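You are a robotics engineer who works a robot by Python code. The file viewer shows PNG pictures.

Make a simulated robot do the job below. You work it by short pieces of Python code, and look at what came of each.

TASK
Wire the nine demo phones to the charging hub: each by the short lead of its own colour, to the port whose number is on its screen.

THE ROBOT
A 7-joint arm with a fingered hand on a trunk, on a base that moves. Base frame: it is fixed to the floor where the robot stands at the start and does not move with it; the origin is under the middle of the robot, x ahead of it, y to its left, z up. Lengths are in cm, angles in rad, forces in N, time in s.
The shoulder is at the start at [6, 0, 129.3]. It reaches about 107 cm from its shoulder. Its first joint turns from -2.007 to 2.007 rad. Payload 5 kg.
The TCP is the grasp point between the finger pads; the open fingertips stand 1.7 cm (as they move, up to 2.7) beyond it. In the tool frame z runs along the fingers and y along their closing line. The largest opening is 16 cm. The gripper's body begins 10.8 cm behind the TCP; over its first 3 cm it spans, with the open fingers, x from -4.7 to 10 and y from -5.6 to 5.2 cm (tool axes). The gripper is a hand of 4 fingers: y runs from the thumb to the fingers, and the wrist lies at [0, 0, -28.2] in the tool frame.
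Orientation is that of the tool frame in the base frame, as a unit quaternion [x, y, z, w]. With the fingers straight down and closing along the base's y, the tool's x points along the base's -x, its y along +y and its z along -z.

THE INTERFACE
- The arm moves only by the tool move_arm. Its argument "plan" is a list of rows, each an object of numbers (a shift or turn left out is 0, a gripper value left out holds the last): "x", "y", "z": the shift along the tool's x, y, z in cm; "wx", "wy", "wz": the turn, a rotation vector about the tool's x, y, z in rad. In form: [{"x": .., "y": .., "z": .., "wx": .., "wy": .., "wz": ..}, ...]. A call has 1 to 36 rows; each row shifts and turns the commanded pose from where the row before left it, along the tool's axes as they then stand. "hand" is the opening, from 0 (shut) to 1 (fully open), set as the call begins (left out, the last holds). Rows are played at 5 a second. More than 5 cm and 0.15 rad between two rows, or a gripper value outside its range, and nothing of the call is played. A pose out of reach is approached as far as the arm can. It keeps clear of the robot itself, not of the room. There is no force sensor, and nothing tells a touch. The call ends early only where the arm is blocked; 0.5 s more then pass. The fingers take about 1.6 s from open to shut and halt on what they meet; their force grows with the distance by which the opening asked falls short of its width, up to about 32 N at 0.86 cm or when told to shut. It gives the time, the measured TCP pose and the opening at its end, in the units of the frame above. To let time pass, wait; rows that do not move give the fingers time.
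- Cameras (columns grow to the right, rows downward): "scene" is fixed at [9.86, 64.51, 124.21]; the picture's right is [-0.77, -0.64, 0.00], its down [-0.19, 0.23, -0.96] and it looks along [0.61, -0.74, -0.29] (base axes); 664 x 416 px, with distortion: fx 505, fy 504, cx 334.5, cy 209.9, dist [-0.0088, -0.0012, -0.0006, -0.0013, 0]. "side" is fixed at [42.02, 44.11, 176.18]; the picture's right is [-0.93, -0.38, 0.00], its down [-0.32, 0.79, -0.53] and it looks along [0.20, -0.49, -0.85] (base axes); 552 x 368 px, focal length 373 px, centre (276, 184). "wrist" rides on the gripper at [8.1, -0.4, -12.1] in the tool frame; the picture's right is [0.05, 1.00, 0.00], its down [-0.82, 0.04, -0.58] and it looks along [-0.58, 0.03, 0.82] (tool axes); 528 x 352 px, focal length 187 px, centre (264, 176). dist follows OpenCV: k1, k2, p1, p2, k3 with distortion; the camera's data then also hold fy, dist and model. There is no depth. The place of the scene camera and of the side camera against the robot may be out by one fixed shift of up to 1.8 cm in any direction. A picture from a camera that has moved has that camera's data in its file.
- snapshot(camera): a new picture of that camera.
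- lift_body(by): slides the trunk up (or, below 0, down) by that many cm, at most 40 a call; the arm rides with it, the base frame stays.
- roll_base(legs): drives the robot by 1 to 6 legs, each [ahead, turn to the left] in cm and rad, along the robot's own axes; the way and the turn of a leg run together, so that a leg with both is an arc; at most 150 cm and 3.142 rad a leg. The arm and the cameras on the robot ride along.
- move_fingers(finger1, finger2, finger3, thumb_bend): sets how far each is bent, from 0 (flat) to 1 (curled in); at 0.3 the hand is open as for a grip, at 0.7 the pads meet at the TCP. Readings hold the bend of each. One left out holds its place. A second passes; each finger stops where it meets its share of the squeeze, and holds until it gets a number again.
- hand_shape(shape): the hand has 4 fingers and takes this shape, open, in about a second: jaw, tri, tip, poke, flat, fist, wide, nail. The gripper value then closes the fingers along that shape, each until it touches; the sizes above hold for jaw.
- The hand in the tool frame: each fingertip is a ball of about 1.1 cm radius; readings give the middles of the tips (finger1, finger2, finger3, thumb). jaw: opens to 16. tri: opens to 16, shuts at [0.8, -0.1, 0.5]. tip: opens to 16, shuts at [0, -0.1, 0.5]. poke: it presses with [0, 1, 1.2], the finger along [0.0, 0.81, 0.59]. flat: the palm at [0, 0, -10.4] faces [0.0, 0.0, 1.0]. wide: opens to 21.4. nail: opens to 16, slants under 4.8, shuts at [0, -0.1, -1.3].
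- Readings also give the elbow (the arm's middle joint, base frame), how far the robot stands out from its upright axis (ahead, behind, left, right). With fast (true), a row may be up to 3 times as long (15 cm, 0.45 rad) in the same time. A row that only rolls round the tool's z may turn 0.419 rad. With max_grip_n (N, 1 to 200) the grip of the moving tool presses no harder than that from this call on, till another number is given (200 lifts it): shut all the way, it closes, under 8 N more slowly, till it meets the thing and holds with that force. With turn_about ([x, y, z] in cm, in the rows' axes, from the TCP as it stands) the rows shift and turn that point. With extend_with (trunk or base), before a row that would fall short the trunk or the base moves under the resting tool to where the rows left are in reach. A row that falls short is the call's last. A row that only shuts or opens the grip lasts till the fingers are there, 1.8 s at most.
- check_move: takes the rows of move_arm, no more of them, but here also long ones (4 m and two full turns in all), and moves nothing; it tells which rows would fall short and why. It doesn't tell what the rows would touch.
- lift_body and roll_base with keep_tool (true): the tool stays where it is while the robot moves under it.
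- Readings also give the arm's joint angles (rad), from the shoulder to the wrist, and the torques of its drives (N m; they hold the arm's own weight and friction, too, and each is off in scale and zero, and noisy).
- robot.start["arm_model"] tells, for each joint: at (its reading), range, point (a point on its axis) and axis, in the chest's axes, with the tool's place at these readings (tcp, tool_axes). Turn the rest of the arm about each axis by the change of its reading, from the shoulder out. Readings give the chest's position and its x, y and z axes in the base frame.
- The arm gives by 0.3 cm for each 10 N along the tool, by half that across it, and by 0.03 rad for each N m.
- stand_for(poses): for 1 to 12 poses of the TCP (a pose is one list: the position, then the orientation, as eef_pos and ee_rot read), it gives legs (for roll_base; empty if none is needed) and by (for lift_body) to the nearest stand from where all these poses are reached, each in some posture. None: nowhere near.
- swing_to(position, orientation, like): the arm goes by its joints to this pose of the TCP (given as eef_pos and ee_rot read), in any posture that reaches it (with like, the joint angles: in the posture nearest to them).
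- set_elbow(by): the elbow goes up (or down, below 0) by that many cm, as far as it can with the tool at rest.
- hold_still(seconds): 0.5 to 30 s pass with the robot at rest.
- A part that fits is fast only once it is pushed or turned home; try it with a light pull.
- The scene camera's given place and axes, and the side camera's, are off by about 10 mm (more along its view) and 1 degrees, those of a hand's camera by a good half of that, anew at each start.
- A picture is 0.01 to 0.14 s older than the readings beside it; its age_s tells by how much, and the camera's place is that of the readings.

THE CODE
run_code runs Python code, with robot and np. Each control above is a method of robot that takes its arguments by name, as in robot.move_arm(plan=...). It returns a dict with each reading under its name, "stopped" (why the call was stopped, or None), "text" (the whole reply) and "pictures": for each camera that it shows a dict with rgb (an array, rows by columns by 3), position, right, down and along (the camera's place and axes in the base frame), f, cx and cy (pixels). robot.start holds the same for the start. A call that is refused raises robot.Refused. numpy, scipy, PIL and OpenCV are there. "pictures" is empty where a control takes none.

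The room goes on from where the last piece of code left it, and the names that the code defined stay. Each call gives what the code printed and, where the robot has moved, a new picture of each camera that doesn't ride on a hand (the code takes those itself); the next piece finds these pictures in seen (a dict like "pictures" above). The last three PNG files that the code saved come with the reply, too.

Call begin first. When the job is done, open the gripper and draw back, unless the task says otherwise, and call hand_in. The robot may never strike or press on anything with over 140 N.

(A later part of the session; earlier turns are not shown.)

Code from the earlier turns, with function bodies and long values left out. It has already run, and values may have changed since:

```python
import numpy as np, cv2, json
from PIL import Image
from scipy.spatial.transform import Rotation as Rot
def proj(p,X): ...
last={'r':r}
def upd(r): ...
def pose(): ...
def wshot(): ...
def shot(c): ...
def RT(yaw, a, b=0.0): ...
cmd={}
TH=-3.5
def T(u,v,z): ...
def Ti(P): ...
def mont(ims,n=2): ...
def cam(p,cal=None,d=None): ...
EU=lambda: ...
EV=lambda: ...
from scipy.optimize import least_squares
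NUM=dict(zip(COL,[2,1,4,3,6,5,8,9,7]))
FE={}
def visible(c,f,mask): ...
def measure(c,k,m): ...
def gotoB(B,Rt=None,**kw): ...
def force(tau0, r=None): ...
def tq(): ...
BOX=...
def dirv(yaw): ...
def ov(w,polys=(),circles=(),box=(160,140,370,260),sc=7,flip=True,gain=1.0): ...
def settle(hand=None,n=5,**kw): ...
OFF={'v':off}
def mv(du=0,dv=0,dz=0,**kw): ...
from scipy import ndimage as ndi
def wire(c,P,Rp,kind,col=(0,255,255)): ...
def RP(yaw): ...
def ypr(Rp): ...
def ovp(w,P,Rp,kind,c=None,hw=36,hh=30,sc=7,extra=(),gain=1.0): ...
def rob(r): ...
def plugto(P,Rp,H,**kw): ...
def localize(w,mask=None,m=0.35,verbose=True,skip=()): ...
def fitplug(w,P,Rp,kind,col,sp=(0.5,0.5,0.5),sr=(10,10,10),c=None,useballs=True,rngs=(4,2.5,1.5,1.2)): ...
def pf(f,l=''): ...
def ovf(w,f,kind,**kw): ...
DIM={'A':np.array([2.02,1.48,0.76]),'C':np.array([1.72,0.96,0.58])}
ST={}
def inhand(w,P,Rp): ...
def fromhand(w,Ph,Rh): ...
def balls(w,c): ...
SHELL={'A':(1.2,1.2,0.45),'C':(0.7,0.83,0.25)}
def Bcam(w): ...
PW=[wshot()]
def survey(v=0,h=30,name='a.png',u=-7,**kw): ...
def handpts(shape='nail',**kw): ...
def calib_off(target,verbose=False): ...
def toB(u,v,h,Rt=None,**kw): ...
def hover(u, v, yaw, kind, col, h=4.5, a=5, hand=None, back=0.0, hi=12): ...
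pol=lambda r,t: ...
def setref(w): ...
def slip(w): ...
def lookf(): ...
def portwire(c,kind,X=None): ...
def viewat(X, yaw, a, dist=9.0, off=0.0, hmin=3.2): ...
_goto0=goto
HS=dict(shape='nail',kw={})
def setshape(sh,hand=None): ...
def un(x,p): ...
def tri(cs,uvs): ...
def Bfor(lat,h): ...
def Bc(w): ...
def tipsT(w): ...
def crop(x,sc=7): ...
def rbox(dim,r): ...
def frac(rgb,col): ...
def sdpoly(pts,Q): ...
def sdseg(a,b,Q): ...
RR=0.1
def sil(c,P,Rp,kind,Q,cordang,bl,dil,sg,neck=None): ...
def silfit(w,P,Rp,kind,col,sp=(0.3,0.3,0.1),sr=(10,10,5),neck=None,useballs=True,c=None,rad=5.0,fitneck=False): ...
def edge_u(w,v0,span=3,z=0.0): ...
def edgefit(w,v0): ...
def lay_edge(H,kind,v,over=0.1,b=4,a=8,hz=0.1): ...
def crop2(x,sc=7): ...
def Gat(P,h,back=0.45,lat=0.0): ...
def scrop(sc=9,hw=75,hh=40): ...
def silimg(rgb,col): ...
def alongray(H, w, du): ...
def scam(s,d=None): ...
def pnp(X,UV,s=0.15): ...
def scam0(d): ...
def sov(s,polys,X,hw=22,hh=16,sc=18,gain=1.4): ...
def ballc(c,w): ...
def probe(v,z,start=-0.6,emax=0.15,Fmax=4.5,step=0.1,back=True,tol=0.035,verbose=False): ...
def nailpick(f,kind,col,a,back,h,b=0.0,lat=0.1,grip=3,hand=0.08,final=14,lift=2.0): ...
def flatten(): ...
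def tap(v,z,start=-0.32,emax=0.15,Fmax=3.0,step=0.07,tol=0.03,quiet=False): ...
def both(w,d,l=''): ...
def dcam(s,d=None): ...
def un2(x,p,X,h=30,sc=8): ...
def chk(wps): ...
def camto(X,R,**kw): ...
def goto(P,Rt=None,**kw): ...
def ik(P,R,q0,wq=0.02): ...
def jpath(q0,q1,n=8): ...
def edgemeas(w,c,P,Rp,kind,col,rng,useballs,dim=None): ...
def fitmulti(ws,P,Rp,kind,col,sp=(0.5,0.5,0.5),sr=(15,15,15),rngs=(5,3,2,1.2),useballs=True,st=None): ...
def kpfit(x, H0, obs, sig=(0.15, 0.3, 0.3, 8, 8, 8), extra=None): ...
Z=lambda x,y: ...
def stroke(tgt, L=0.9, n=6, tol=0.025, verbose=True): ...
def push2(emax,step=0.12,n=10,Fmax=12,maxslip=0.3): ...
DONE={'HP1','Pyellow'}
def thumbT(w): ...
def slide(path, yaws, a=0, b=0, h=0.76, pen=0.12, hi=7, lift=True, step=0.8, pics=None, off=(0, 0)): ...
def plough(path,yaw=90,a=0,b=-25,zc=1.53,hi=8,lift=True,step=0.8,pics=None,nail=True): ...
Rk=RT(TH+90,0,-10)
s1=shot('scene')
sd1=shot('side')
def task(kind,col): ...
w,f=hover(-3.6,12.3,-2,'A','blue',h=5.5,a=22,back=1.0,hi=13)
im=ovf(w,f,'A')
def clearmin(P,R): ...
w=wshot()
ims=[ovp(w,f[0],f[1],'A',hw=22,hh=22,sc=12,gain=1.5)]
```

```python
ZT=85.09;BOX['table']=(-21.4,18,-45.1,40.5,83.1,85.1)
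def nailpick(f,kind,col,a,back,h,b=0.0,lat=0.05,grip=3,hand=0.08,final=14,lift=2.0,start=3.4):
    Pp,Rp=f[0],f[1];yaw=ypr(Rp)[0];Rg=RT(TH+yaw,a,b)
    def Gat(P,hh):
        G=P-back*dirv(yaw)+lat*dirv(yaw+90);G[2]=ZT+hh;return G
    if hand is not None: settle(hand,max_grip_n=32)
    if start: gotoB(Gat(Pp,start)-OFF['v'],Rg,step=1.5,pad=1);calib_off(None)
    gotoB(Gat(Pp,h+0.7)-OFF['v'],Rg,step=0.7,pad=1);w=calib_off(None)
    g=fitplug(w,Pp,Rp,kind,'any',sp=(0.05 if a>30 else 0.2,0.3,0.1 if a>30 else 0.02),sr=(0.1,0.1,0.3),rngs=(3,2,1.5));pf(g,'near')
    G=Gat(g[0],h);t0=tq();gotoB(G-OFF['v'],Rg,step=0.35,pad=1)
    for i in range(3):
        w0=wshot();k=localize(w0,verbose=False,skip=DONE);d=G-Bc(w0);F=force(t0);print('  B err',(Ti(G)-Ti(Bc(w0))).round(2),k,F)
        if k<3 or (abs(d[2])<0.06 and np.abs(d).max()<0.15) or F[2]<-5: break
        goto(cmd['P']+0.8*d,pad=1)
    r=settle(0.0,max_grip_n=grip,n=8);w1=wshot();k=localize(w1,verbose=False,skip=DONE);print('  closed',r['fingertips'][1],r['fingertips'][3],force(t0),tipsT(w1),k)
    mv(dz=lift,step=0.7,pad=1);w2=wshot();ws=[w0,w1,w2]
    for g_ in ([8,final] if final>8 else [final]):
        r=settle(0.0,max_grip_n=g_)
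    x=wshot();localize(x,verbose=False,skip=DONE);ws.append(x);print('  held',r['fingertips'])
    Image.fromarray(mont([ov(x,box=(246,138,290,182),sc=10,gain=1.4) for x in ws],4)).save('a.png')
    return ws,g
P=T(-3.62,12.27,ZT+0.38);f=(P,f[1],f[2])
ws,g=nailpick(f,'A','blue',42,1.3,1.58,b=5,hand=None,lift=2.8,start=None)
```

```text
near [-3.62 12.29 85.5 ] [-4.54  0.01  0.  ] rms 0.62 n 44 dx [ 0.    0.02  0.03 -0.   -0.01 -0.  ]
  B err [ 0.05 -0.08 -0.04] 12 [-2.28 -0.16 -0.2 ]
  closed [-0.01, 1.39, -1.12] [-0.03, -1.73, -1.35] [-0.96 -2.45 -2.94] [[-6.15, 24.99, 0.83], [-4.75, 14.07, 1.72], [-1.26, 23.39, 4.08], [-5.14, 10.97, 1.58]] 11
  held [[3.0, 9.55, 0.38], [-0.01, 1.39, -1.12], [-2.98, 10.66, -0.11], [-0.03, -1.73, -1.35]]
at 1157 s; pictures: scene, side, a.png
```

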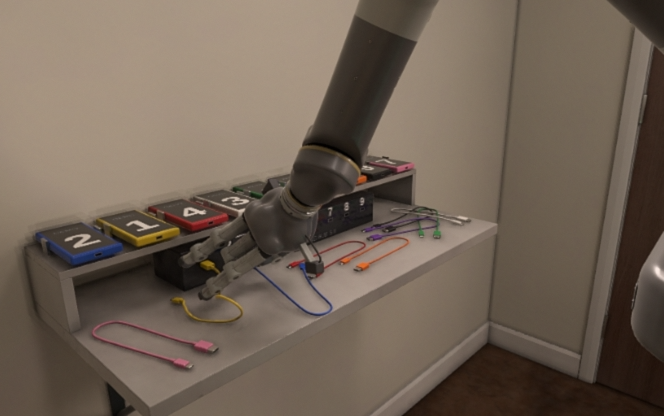

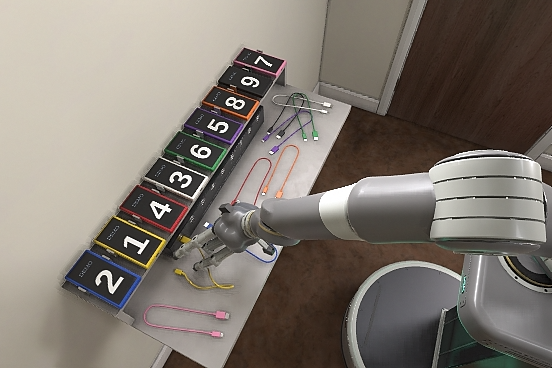

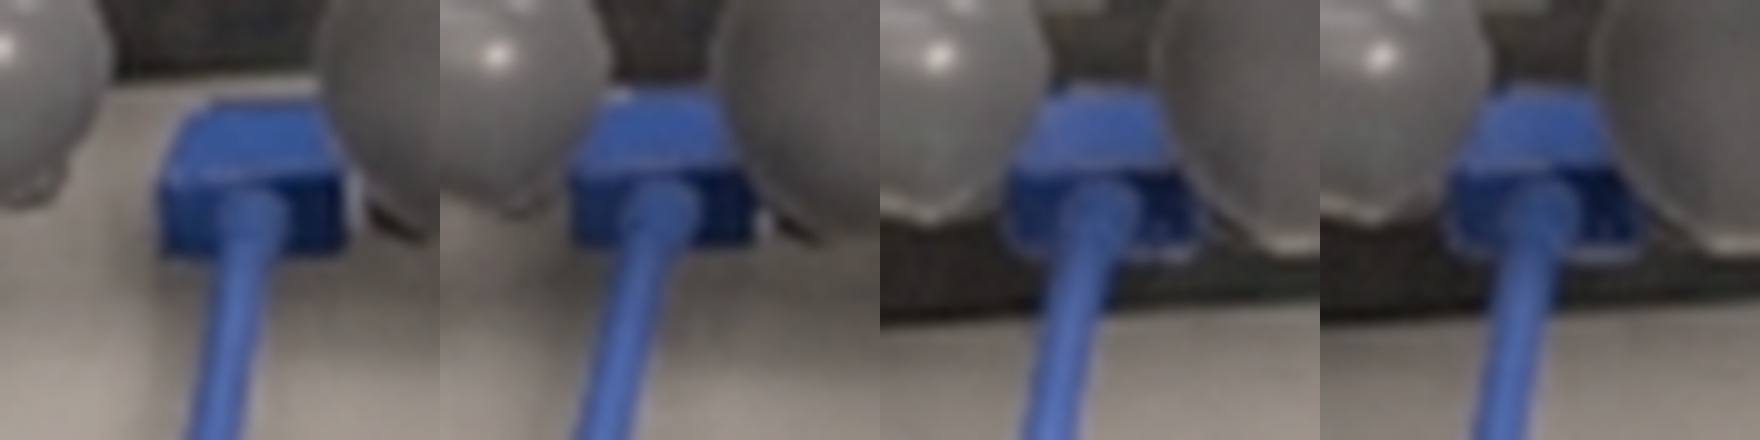

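```python
DONE={'HP1'}
def setdone(k):
    DONE.add(k);u,v,z=Ti(FE[k]['X'])
    BOX['plug '+k]=(u-3.0,u,v-0.75,v+0.75,z-0.4,z+0.4) if k[0]=='H' else (u-2.75,u,v-0.5,v+0.5,z-0.35,z+0.35)
setdone('HP1');task('A','blue')
def rearmeas(w,c,P,Rp,kind,rng,tipmode):
    L,W,Hh=DIM[kind]/2;sl,sw,sh=SHELL[kind];r=RR;k=c['f']/((P-c['position'])@c['along']);E=[]
    nk=0.42 if kind=='A' else 0.3
    # name, two ends (plug frame), outward offset (cm), weight
    E+=[('left',(-L+r,W-r,-Hh+0.14),(-L+r,W-r,Hh-0.14),r,1),('right',(-L+r,-W+r,-Hh+0.14),(-L+r,-W+r,Hh-0.14),r,1)]
    E+=[('botL',(-L+r,nk,-Hh+r),(-L+r,W-0.12,-Hh+r),r,1),('botR',(-L+r,-nk,-Hh+r),(-L+r,-W+0.12,-Hh+r),r,1)]
    E+=[('topL',(-L+0.3,W-r,Hh-r),(L-0.2,W-r,Hh-r),r,0.7),('topR',(-L+0.3,-W+r,Hh-r),(L-0.2,-W+r,Hh-r),r,0.7)]
    E+=[('rearL',(-L+0.03,nk-0.15,Hh-0.03),(-L+0.03,W-0.12,Hh-0.03),0,0.4),('rearR',(-L+0.03,-nk+0.15,Hh-0.03),(-L+0.03,-W+0.12,Hh-0.03),0,0.4)]
    if tipmode=='shell': E+=[('tip',(L+SV_[kind],-sw/2+0.15,sh/2),(L+SV_[kind],sw/2-0.15,sh/2),0,1.5)]
    else: E+=[('front',(L-r,-W+0.15,Hh-r),(L-r,W-0.15,Hh-r),r,1.5)]
    ch=[ndi.spline_filter(c['rgb'][...,j].astype(float)/255) for j in range(3)];bl=balls(w,c);cen=proj(c,P);ms=[];ss=np.arange(-rng-1,rng+1.01,0.125)
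    for nm,a,b,off,wt in E:
        a=np.array(a);b=np.array(b);ua,ub=proj(c,P+Rp.apply([a,b]));ln=np.linalg.norm(ub-ua);e=(ub-ua)/ln;n=np.array([e[1],-e[0]]);n*=np.sign(n@((ua+ub)/2-cen));N=max(2,int(round(ln)))
        for t in (np.arange(N)+0.5)/N:
            q=ua*(1-t)+ub*t+n*off*k
            if any(np.linalg.norm(q-u)<rr+0.9 for u,rr in bl): continue
            pts=q[None,None]+ss[:,None,None]*n+np.array([-.4,0,.4])[None,:,None]*e-0.5
            pr=np.stack([ndi.map_coordinates(h,[pts[...,1],pts[...,0]],prefilter=False,mode='nearest').mean(1) for h in ch],1)
            d=pr[8:]-pr[:-8];y=d@np.array([.3,.59,.11]);g=np.sqrt(y**2+0.12*((d-y[:,None])**2).sum(1));sx=ss[4:-4]
            j=int(np.argmax(g*np.exp(-0.5*(sx/(rng*0.9))**2)))
            while 0<j<len(g)-1 and max(g[j-1],g[j+1])>g[j]: j+=1 if g[j+1]>g[j-1] else -1
            if j in(0,len(g)-1) or g[j]<0.02: continue
            ms.append((a*(1-t)+b*t,off*k,nm,n,q+n*sx[j],wt*min(1,g[j]/0.05)))
    return ms
SV_={'A':1.1,'C':0.65}
def rearfit(w,H,kind,sp=(0.03,0.2,0.2),sr=(5,4,3),rngs=(2.5,1.5,1.0),tipmode='shell'):
    c=cam(w);P0,R0=fromhand(w,*H);x=np.zeros(6);sig=np.concatenate([sp,np.radians(sr)]);get=lambda x:(P0+R0.apply(x[:3]),R0*Rot.from_rotvec(x[3:]))
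    for rng in rngs:
        ms=rearmeas(w,c,*get(x),kind,rng,tipmode);A=np.array([m[0] for m in ms]);off=np.array([m[1] for m in ms]);n=np.array([m[3] for m in ms]);q=np.array([m[4] for m in ms]);wt=np.array([m[5] for m in ms])
        def res(x):
            P,R=get(x);return ((proj(c,P+R.apply(A))-q)*n).sum(1)+off
        so=least_squares(lambda y:np.concatenate([rob(res(y*sig)/0.3)*0.6*wt,y]),x/sig);x=so.x*sig
    e=res(x);nm=np.array([m[2] for m in ms]);print('  edges',{k:(round(float(e[nm==k].mean()),2),int((nm==k).sum())) for k in dict.fromkeys(nm.tolist())})
    return (*get(x),dict(rms=round(float(np.sqrt((e**2).mean())),2),n=len(ms),ms=ms,dx=np.concatenate([x[:3],np.degrees(x[3:])])))
H0=inhand(ws[1],g[0]*[1,1,0]+[0,0,ZT+0.38],g[1]);f1=rearfit(ws[1],H0,'A');pf(f1,'closed');H1=inhand(ws[1],*f1[:2])
flatten();toB(-10,12,5.0,RT(TH,30,4),step=1.5,rstep=0.08,pad=2);x=wshot();localize(x,skip=DONE)
f2=rearfit(x,H1,'A');pf(f2,'held');H=inhand(x,*f2[:2]);print(H1[0],H[0],(H1[1].inv()*H[1]).as_rotvec(degrees=True))
Image.fromarray(mont([ovf(ws[1],f1,'A',hw=20,hh=17,sc=14,gain=1.5),ovf(x,f2,'A',hw=20,hh=17,sc=14,gain=1.5),ov(x,box=(248,144,288,178),sc=14,gain=1.5)],3)).save('a.png')
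```

```text
edges {'left': (0.05, 4), 'botR': (0.1, 3), 'rearL': (0.22, 5), 'tip': (-0.02, 4)}
closed [-3.62 12.26 85.54] [-3.98 -0.1  -4.1 ] rms 0.24 n 16 dx [ 0.   -0.03  0.07 -4.1   0.1   0.57]
  idle [2.96, 12.52, -1.39] [-2.97, 11.4, -0.64]
loc ['H1', 'H2', 'HP2', 'H3', 'HP3', 'Pred', 'Pwhite', 'H6', 'HP6', 'Ppurple', 'H7', 'HP7'] rms 0.12 d [-0.03  0.02  0.11] [ 0.03 -0.    0.03]
  edges {'left': (0.07, 4), 'botL': (-0.32, 3), 'botR': (0.27, 3), 'rearL': (0.44, 5), 'tip': (0.03, 5)}
held [-9.01 11.72 88.64] [  1.61 -12.42  -5.61] rms 0.54 n 20 dx [0.   0.02 0.   0.17 0.74 0.09]
[-0.24 -0.44  0.54] [-0.24 -0.42  0.54] [0.17 0.74 0.09]
at 1164 s; pictures: scene, side, a.png
```

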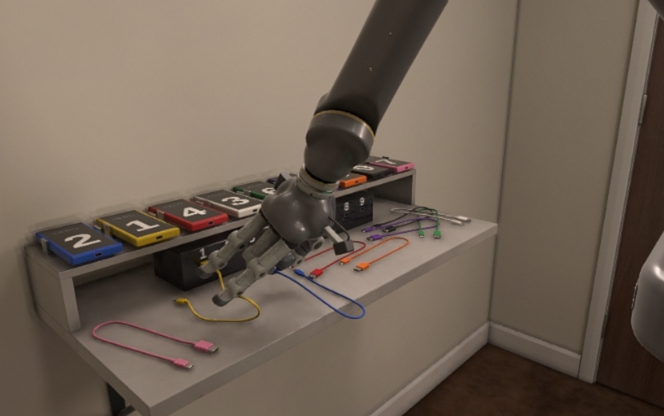

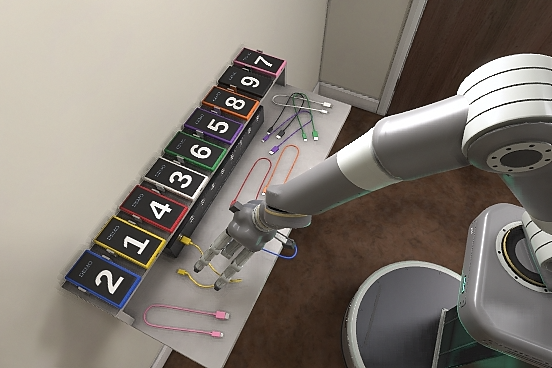

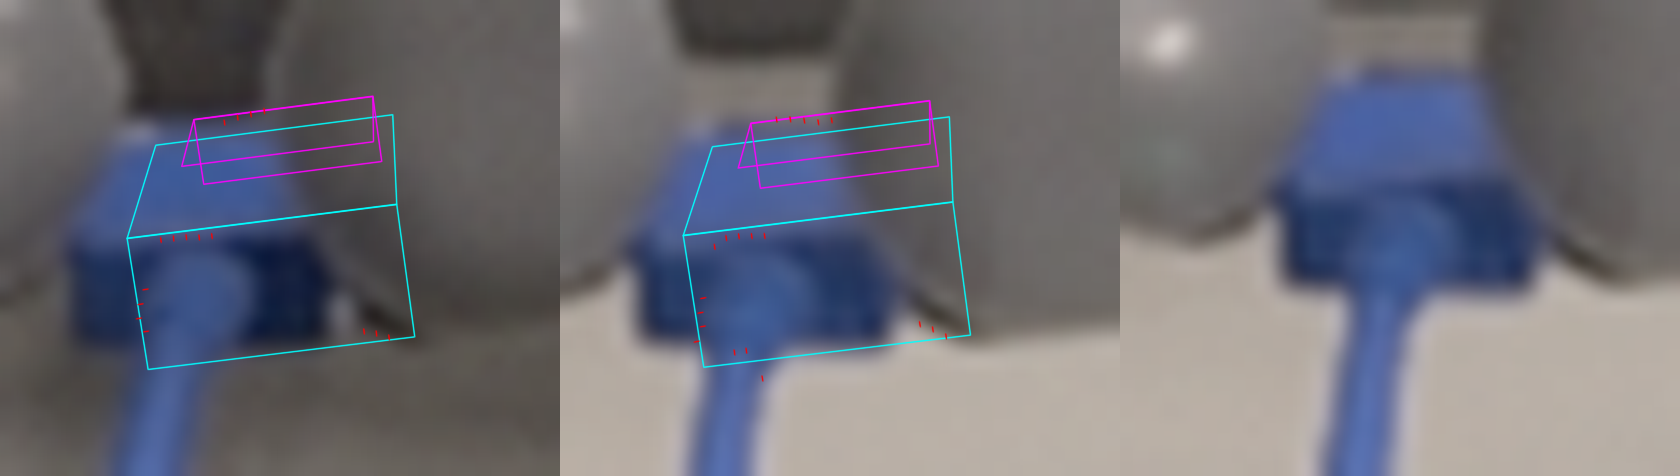

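```python
def Hinit(w,P,a,roll=-2):
    Ph=inhand(w,P,RP(0))[0];t=w['tips'];Ph[1]=(t[1][1]-0.65+t[3][1]+0.85)/2
    return Ph,RT(0,a).inv()*Rot.from_euler('x',roll,degrees=True)
H0=Hinit(ws[1],g[0]*[1,1,0]+[0,0,ZT+0.38],42);f1=rearfit(ws[1],H0,'A');pf(f1,'closed');H1=inhand(ws[1],*f1[:2])
f2=rearfit(x,H1,'A');pf(f2,'held');H=inhand(x,*f2[:2]);print(H1[0],H[0],(H1[1].inv()*H[1]).as_rotvec(degrees=True))
Image.fromarray(mont([ovf(ws[1],f1,'A',hw=20,hh=17,sc=14,gain=1.5),ovf(x,f2,'A',hw=20,hh=17,sc=14,gain=1.5)],2)).save('a.png')
```

```text
edges {'left': (0.18, 6), 'right': (0.27, 6), 'botL': (0.17, 3), 'botR': (0.01, 3), 'rearL': (1.29, 3), 'rearR': (0.72, 5), 'tip': (-0.05, 7)}
closed [-3.58 12.64 85.53] [-5.36 -1.15  1.83] rms 0.53 n 33 dx [ 0.    0.    0.03 -2.01  0.82 -0.96]
  edges {'left': (0.27, 6), 'right': (0.42, 6), 'botL': (0.06, 3), 'botR': (0.01, 3), 'rearL': (1.45, 1), 'rearR': (0.32, 5), 'tip': (0.01, 7)}
held [-9.02 12.04 88.61] [ -1.38 -12.52   1.47] rms 0.41 n 31 dx [ 0.   -0.03 -0.    1.94 -0.18 -1.48]
[-0.21 -0.07  0.58] [-0.21 -0.1   0.58] [ 1.94 -0.18 -1.48]
at 1164 s; pictures: a.png
```

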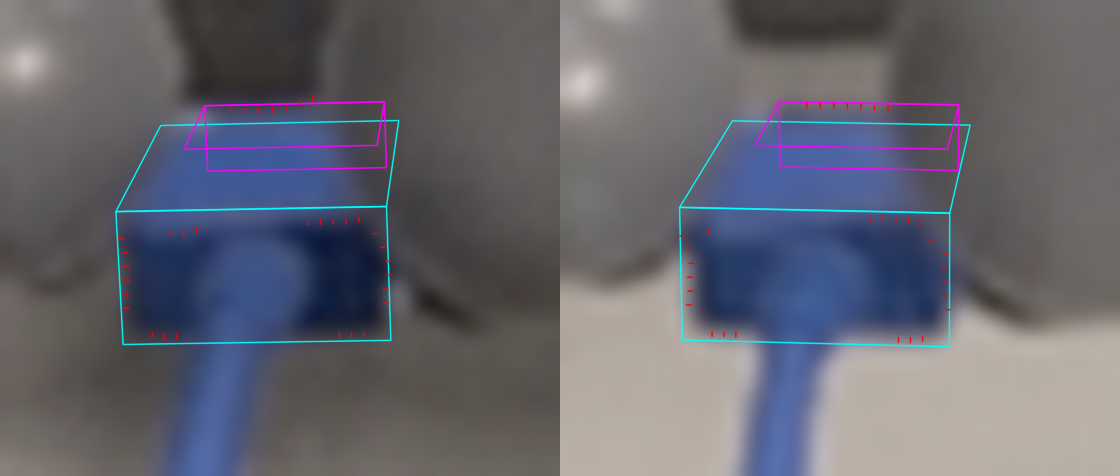

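```python
def approach(H,gap=1.5,dv=0.0):
    ST['H']=H;k=ST['kind'];Lt=DIM[k][0]/2+SHELL[k][0];Rt=RP(0)*H[1].inv();print('  tool b,a,yaw',((RT(TH,0).inv()*Rt).as_rotvec(degrees=True)*[-1,-1,-1]).round(1))
    plugto(ST['port']-(Lt+gap+2.5)*EU()+dv*EV(),RP(0),H,step=2,rstep=0.08);plugto(ST['port']-(Lt+gap)*EU()+dv*EV(),RP(0),H,step=1.5,pad=1);calib_off(None);w,e=lookf();setref(w);print('  at',e,ST['nloc'],ypr(ST['f'][1]))
def touch(v=-1.8,z=0.0,start=-0.5,Fmax=4.5):
    w,e=lookf();mv(start-0.6-e[0],v-e[1],z-e[2],step=1.0);mv(0.6,0,0,step=0.3,pad=1);w,e=lookf();t0=tq();L=[(e[0],0)];F0=0
    for i in range(10):
        mv(0.11,0,0);w,e=lookf();F=force(t0)[0];L.append((e[0],F))
        if len(L)>2 and L[-1][0]-L[-3][0]<0.1 and F-L[-3][1]>2.5 and F>2.5 or F>8: break
    print('  touch',np.round(L,2).tolist(),slip(w));mv(-0.7,0,0,step=0.4);return L[-1][0]-0.02
for i in range(3):
    r=upd(robot.move_fingers(finger3=0.0))
    if r['fingertips'][2][1]>12.3: break
    r=upd(robot.hold_still(seconds=1.0))
approach(H,dv=-1.8);d0=touch();print('flat',d0)
stroke((d0-0.15,0,0.0));setref(ST['w']);push2(d0+0.6,Fmax=6,n=6)
```

```text
tool b,a,yaw [ 2.9 42.5  1.6]
  at [-1.67 -1.79 -0.06] 6 [ 0.17 -0.25  0.02]
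  touch [[-0.36, 0.0], [-0.18, -1.61], [-0.16, -1.32], [-0.03, -1.14], [-0.0, 0.77], [0.16, -2.24], [0.16, 2.33], [0.24, 2.72]] [0.25 0.01 0.97]
flat 0.2204014305870117
  stroke [ 0.06 -0.02  0.01] 3
0 e [ 0.2  -0.02  0.01] slip px [-0.04  0.1   0.99] F [-2.8  -0.26  2.52] 3
1 e [0.23 0.02 0.01] slip px [-0.04  0.14  0.98] F [-2.4  -0.25  2.11] 3
2 e [0.26 0.03 0.  ] slip px [-0.07  0.07  0.97] F [-0.47 -0.28  2.42] 3
3 e [0.3  0.02 0.01] slip px [-0.04  0.18  0.98] F [3.99 0.57 0.61] 3
4 e [ 0.46 -0.    0.04] slip px [-0.21  0.01  0.95] F [3.51 0.86 0.8 ] 3
5 e [ 0.66 -0.02  0.04] slip px [ 0.05 -0.56  0.88] F [0.9  0.11 2.33] 3
at 1182 s; pictures: scene, side, a.png
```

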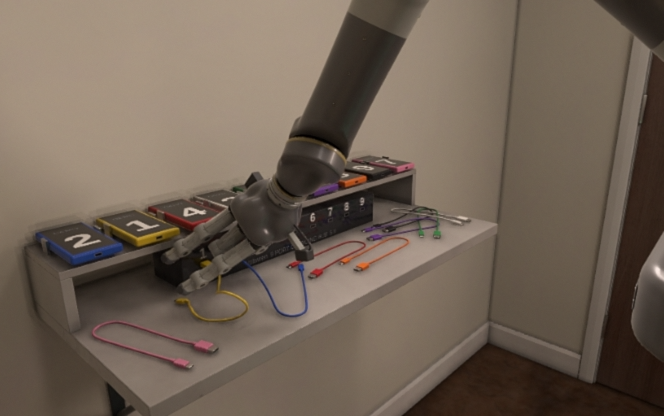

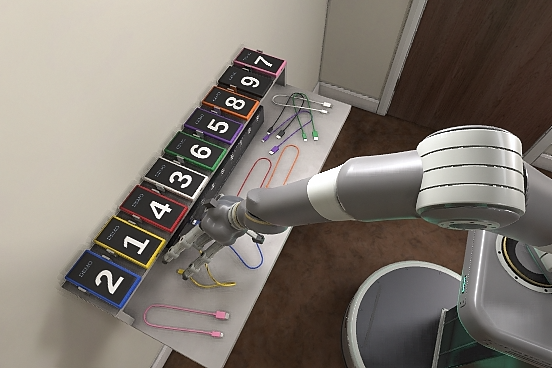

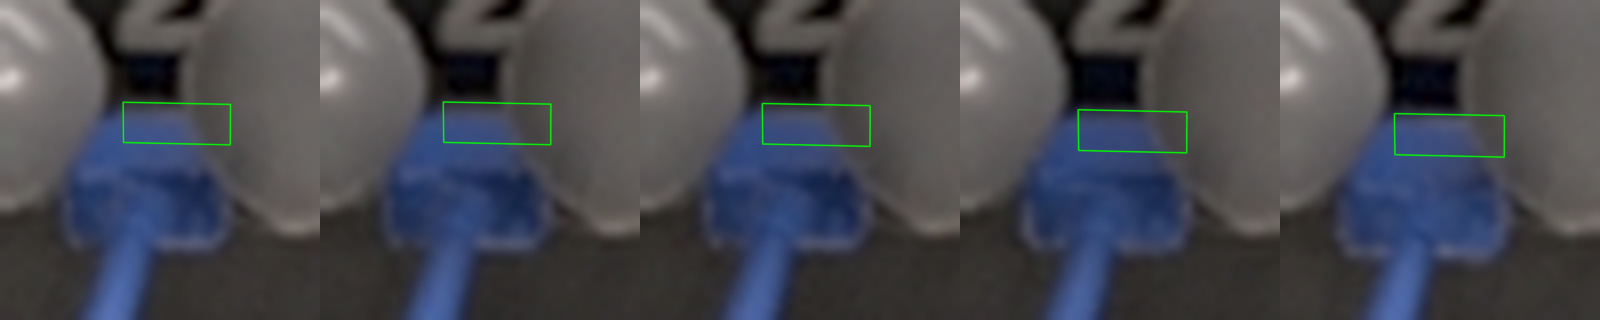

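```python
import inspect as _insp
w,e=lookf();print(e,ST['nloc'],slip(w),tipsT(w))
s=shot('scene')
P,Rq=ST['f'][:2]
a=ov(w,wire(cam(w),P,Rq,'A')+portwire(cam(w),'A'),box=(226,126,306,206),sc=9,gain=1.4)
b=sov(s,lambda c:wire(c,P,Rq,'A')+ballc(c,w),P,hh=20,hw=24,sc=18)
b0=sov(s,lambda c:[],P,hh=20,hw=24,sc=18)
Image.fromarray(np.hstack([a,b])).save('a.png');Image.fromarray(b0).save('z1.png');Image.fromarray(w['rgb'][::-1,::-1]).resize((1056,704)).save('z2.png')
```

```text
[ 0.73 -0.03  0.05] 3 [-0.09 -0.71  0.85] [[-4.45, 25.55, 3.74], [-1.57, 14.47, 5.12], [0.42, 24.77, 7.24], [-1.73, 11.38, 5.14]]
at 1182 s; pictures: a.png, z1.png, z2.png
```

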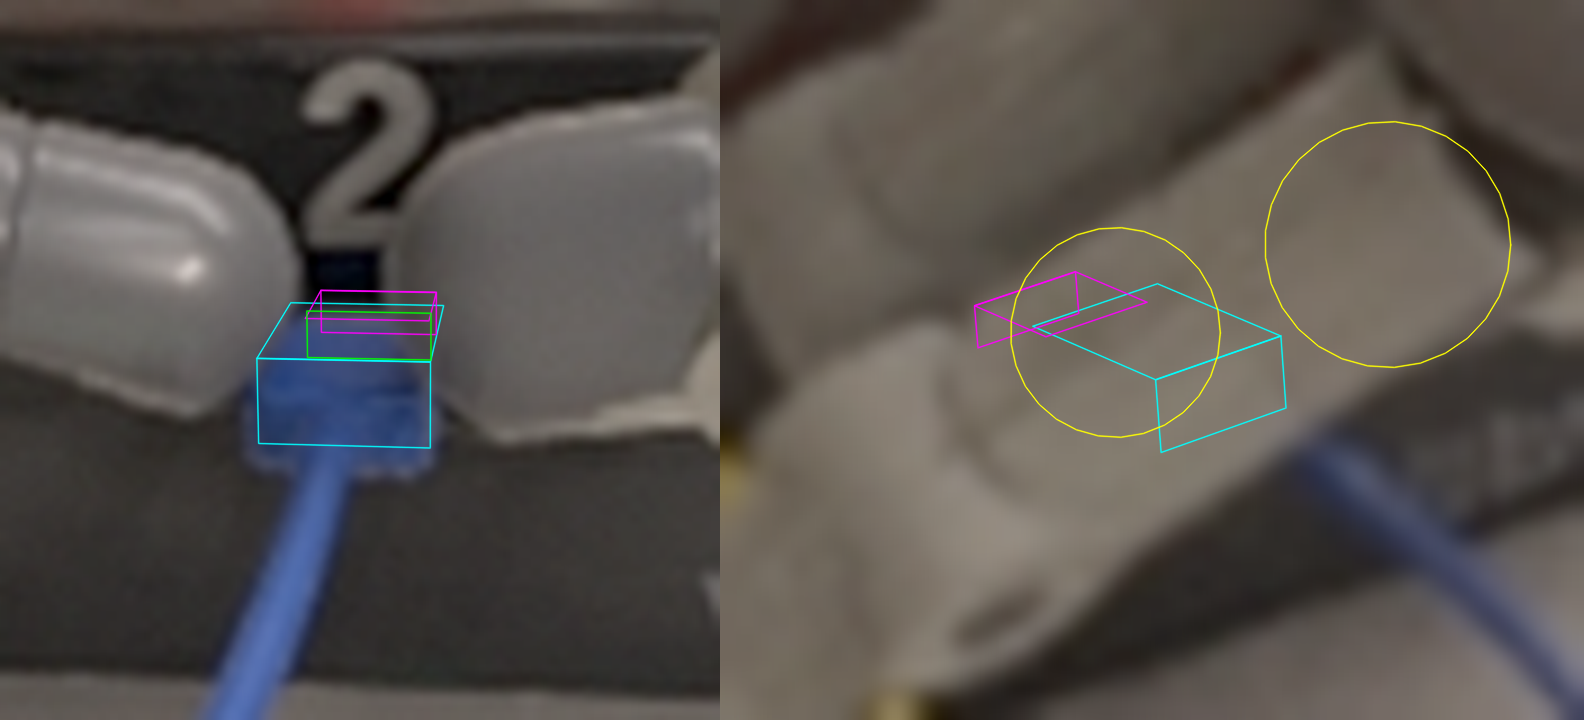

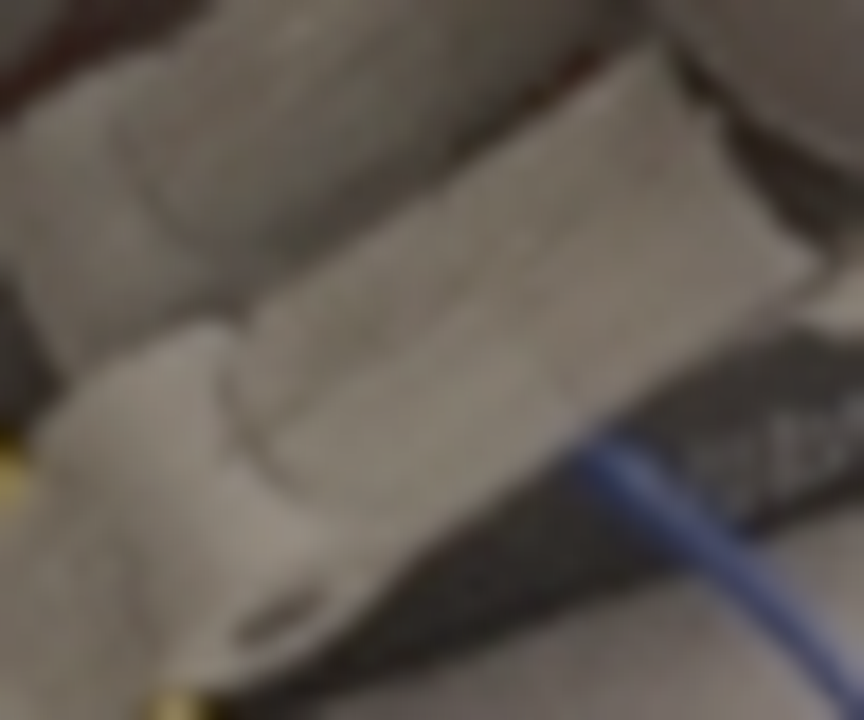

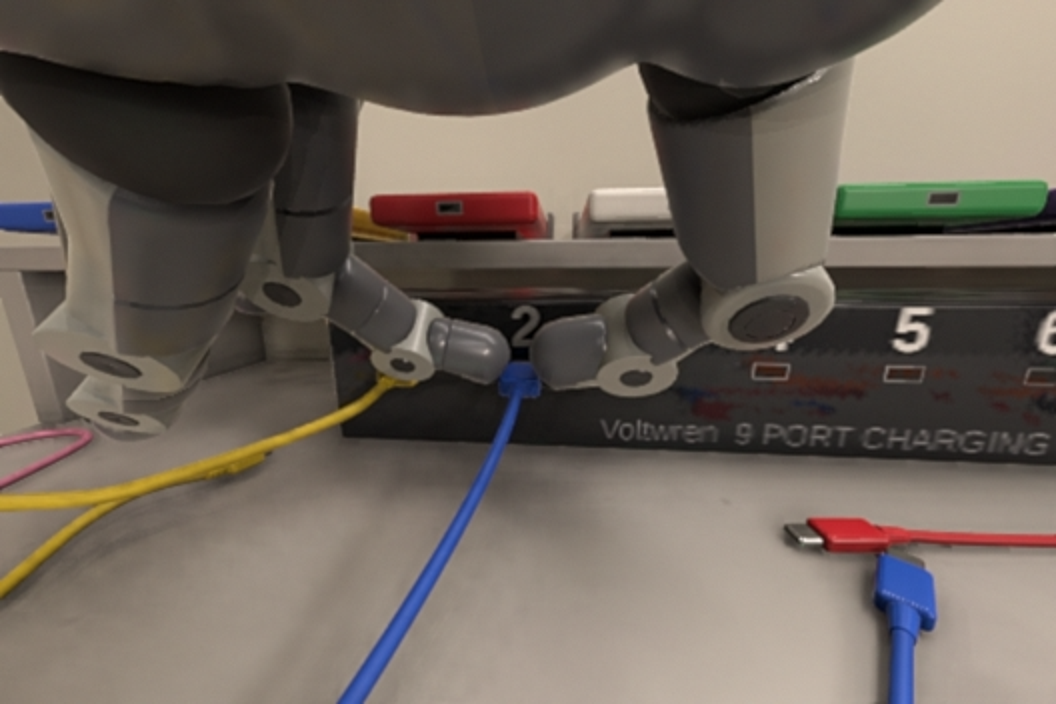

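```python
print(ST['pxcm'],len(PW),ST['H'][0],cmd['P'],Ti(cmd['P']))
ims=[ov(x,box=(246,146,290,186),sc=8,gain=1.5) for x in PW[-9:]+[w]]
Image.fromarray(mont(ims,5)).save('a.png')
s=shot('side');c=dcam(s);u,v=np.int32(proj(c,P))
Image.fromarray(ov(c,wire(c,P,Rq,'A'),box=(u-30,v-24,u+30,v+24),sc=14,flip=False,gain=1.3)).save('z1.png')
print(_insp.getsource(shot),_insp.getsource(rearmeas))
```

```text
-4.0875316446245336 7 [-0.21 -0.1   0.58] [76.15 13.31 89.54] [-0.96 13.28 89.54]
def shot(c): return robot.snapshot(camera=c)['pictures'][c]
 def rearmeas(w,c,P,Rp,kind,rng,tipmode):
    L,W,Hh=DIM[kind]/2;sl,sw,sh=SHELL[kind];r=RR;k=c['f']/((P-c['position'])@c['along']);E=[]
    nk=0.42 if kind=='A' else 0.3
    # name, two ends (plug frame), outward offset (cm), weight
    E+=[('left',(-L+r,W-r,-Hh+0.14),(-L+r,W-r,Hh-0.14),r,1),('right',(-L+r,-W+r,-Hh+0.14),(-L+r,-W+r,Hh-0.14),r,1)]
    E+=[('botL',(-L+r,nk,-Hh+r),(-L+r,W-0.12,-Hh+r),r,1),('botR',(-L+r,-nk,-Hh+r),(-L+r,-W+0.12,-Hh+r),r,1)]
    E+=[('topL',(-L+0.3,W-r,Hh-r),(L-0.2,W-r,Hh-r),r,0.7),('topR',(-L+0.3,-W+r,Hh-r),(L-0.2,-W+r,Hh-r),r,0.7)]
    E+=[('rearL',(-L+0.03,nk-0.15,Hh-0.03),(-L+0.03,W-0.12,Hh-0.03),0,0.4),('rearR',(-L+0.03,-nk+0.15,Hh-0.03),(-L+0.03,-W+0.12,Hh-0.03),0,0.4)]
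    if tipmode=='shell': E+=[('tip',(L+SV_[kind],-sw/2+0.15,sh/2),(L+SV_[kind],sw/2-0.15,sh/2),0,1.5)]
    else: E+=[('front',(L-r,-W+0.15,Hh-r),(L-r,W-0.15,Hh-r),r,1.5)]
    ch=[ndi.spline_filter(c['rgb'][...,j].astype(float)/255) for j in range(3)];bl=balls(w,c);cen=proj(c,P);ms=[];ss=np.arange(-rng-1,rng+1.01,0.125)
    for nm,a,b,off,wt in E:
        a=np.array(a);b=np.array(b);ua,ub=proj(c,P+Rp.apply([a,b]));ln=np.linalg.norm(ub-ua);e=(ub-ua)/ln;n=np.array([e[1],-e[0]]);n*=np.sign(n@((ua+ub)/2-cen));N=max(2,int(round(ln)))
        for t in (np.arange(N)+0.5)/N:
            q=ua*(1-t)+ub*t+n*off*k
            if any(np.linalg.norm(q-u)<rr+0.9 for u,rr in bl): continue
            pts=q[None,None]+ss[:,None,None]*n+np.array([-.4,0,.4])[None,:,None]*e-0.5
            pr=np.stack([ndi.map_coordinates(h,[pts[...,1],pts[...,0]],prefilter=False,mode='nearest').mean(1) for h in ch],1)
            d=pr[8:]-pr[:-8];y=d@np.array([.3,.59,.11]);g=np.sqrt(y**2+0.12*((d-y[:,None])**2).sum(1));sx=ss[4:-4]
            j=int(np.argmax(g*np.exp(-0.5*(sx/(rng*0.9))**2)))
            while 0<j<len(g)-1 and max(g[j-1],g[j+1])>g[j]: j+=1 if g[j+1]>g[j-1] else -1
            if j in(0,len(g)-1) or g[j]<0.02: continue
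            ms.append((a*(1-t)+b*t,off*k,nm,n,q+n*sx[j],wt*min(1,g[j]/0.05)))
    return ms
at 1182 s; pictures: a.png, z1.png
```

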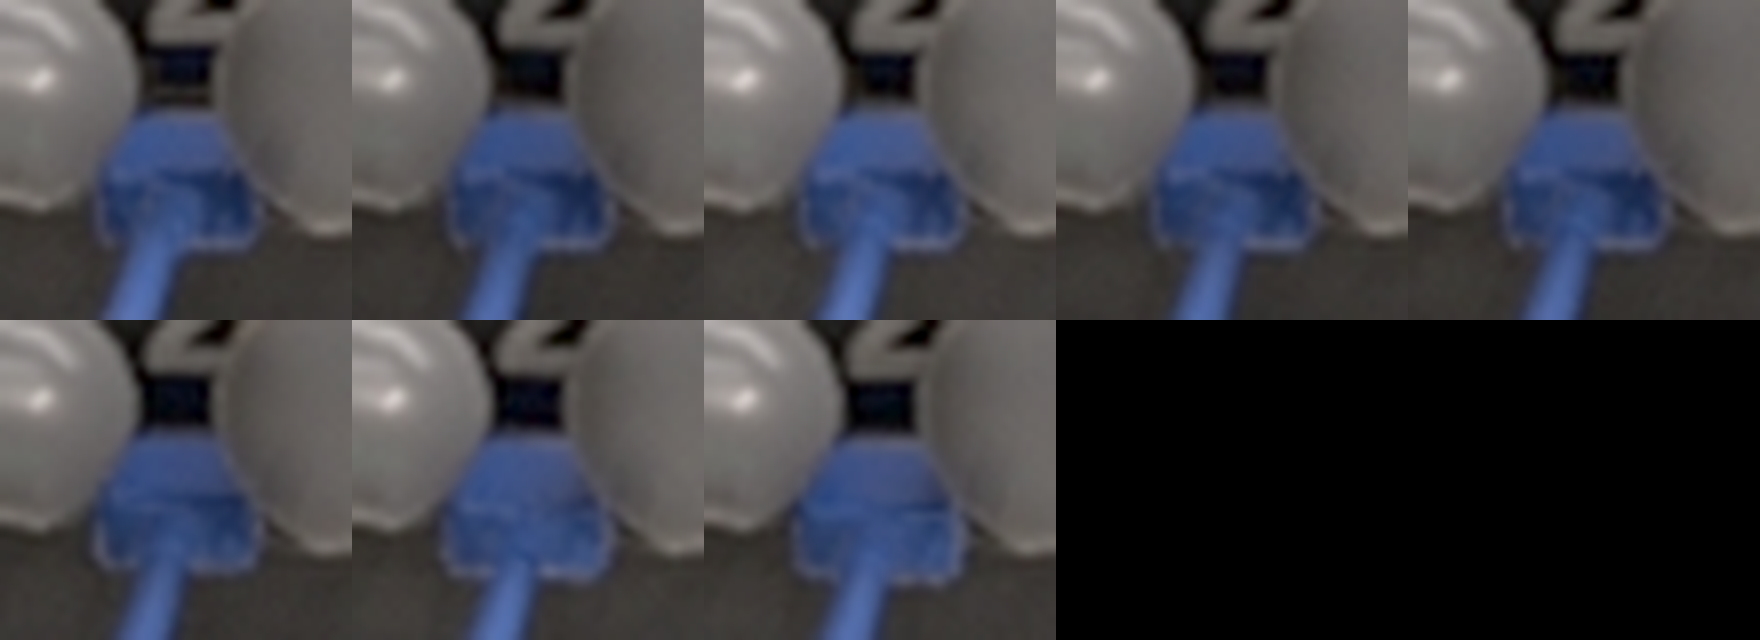

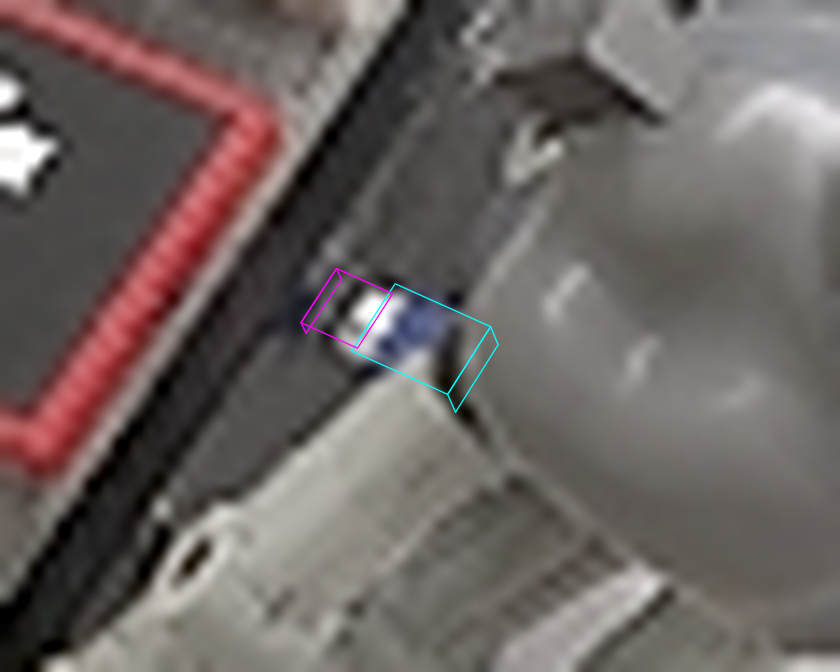

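```python
w,e=lookf();setref(w);t0=tq();WW=[w]
for d in [(-0.2,0,0),(0,0.25,0),(0,-0.5,0),(0,0.25,0)]:
    mv(*d,check=False);w,e=lookf();WW.append(w);print(d,e,slip(w),force(t0),last['r']['fingertips'][1],last['r']['fingertips'][3])
Image.fromarray(mont([ov(x,box=(246,146,290,186),sc=8,gain=1.5) for x in WW],5)).save('a.png')
```

```text
(-0.2, 0, 0) [ 0.7  -0.03  0.03] [ 0.38 -0.02  0.98] [-4.78 -0.17  1.18] [-0.01, 1.39, -1.12] [0.04, -1.63, -1.4]
(0, 0.25, 0) [0.51 0.1  0.02] [0.35 0.05 0.97] [ 0.16  1.14 -1.01] [-0.01, 1.39, -1.12] [0.04, -1.63, -1.4]
(0, -0.5, 0) [ 0.54 -0.12  0.02] [ 0.33 -0.14  0.98] [-3.97 -0.02  0.32] [-0.01, 1.39, -1.12] [0.04, -1.63, -1.4]
(0, 0.25, 0) [ 0.57 -0.2   0.01] [ 0.34 -0.03  0.97] [-2.34 -0.   -0.56] [-0.01, 1.39, -1.12] [0.04, -1.63, -1.4]
at 1184 s; pictures: scene, side, a.png
```

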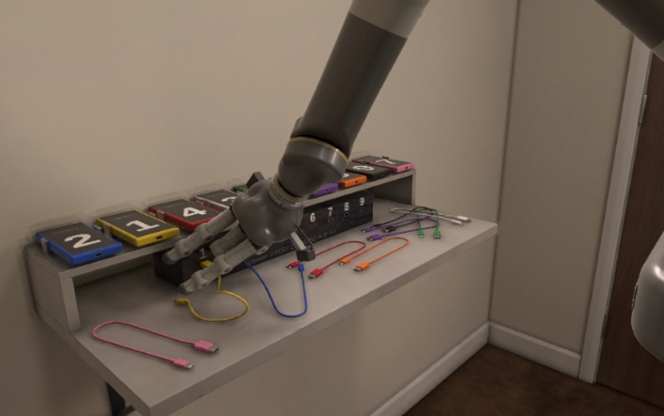

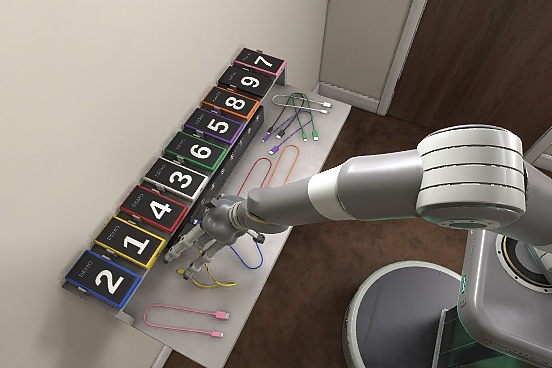

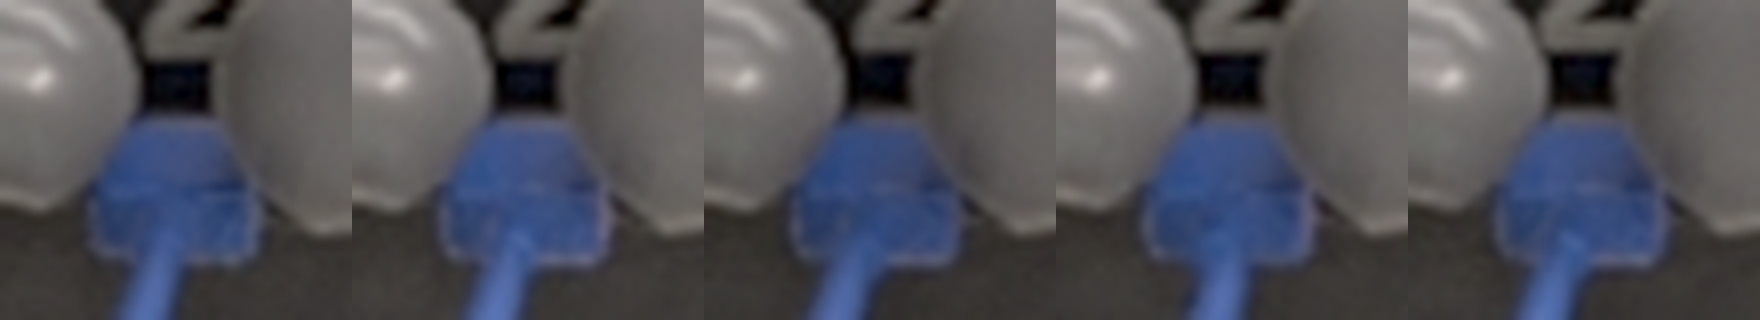

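```python
mv(-2.0,0,0,step=0.6,pad=1);w,e=lookf();print(e,ST['nloc']);localize(w,skip=ST['skip'])
H0=ST['H'];P0,R0=fromhand(w,*H0);H1=inhand(w,P0-0.45*EU(),R0)
f=rearfit(w,H1,'A',sp=(0.15,0.2,0.2));pf(f)
c=cam(w)
Image.fromarray(np.hstack([ov(w,[],box=(240,140,296,196),sc=14,gain=1.6),ov(w,wire(c,f[0],f[1],'A')+portwire(c,'A'),box=(240,140,296,196),sc=14,gain=1.6)])).save('a.png')
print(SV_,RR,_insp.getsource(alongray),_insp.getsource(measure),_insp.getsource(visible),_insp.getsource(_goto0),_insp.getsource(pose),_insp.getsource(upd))
print({k:Ti(v['X']).round(2).tolist() for k,v in FE.items()})
```

```text
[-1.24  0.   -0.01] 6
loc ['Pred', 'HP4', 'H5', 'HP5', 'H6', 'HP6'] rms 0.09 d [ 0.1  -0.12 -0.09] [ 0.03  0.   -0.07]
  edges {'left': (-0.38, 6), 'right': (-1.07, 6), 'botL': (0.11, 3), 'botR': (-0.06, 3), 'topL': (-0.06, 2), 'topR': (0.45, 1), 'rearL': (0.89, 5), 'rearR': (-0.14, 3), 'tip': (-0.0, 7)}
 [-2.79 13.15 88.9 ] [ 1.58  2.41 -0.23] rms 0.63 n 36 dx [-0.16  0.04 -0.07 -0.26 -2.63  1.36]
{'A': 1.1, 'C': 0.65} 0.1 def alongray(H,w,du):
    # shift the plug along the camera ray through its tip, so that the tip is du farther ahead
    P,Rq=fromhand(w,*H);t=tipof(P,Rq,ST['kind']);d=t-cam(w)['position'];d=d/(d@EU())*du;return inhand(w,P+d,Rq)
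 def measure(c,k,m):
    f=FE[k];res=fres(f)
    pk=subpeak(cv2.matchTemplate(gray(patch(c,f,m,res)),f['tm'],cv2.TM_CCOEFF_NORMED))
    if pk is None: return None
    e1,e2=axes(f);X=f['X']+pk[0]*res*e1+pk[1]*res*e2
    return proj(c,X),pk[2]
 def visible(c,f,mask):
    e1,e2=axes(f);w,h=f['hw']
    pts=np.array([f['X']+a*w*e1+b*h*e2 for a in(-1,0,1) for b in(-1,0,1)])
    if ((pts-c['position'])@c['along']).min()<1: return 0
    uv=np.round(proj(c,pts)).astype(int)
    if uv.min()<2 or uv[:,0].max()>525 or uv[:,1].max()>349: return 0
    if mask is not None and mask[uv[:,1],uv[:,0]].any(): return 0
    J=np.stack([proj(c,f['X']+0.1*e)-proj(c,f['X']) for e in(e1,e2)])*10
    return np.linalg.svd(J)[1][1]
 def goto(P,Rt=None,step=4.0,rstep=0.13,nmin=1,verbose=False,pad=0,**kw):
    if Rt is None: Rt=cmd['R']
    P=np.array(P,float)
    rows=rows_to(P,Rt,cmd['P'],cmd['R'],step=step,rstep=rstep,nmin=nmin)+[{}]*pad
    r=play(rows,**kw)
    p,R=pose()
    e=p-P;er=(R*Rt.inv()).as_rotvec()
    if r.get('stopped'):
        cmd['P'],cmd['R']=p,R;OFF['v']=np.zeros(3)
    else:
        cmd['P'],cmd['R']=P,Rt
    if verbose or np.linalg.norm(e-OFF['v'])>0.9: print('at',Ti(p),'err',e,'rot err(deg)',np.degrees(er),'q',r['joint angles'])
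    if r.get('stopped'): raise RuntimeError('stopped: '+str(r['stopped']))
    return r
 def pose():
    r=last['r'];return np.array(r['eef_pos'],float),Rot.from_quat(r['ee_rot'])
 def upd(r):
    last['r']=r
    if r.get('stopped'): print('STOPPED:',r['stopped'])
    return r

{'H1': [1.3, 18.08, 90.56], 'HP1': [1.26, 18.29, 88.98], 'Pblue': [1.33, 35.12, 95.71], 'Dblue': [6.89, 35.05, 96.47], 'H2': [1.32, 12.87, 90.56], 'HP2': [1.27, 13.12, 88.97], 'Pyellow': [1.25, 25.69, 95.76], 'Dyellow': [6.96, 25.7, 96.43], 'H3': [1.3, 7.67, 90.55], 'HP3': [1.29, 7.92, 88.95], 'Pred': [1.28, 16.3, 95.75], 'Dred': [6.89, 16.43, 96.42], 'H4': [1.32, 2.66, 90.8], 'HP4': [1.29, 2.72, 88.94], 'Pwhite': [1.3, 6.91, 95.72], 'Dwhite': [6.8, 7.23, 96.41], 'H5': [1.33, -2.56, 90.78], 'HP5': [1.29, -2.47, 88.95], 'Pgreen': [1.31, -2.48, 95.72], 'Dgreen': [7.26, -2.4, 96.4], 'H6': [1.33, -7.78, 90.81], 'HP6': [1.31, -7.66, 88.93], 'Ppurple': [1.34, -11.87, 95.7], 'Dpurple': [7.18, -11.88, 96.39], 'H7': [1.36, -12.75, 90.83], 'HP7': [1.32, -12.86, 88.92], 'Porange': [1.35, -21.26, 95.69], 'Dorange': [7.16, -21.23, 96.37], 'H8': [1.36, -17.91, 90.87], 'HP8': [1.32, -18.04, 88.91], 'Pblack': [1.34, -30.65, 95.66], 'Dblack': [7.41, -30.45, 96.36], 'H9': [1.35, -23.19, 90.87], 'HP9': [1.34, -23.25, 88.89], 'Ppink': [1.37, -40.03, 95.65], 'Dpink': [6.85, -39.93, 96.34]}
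at 1186 s; pictures: scene, side, a.png
```

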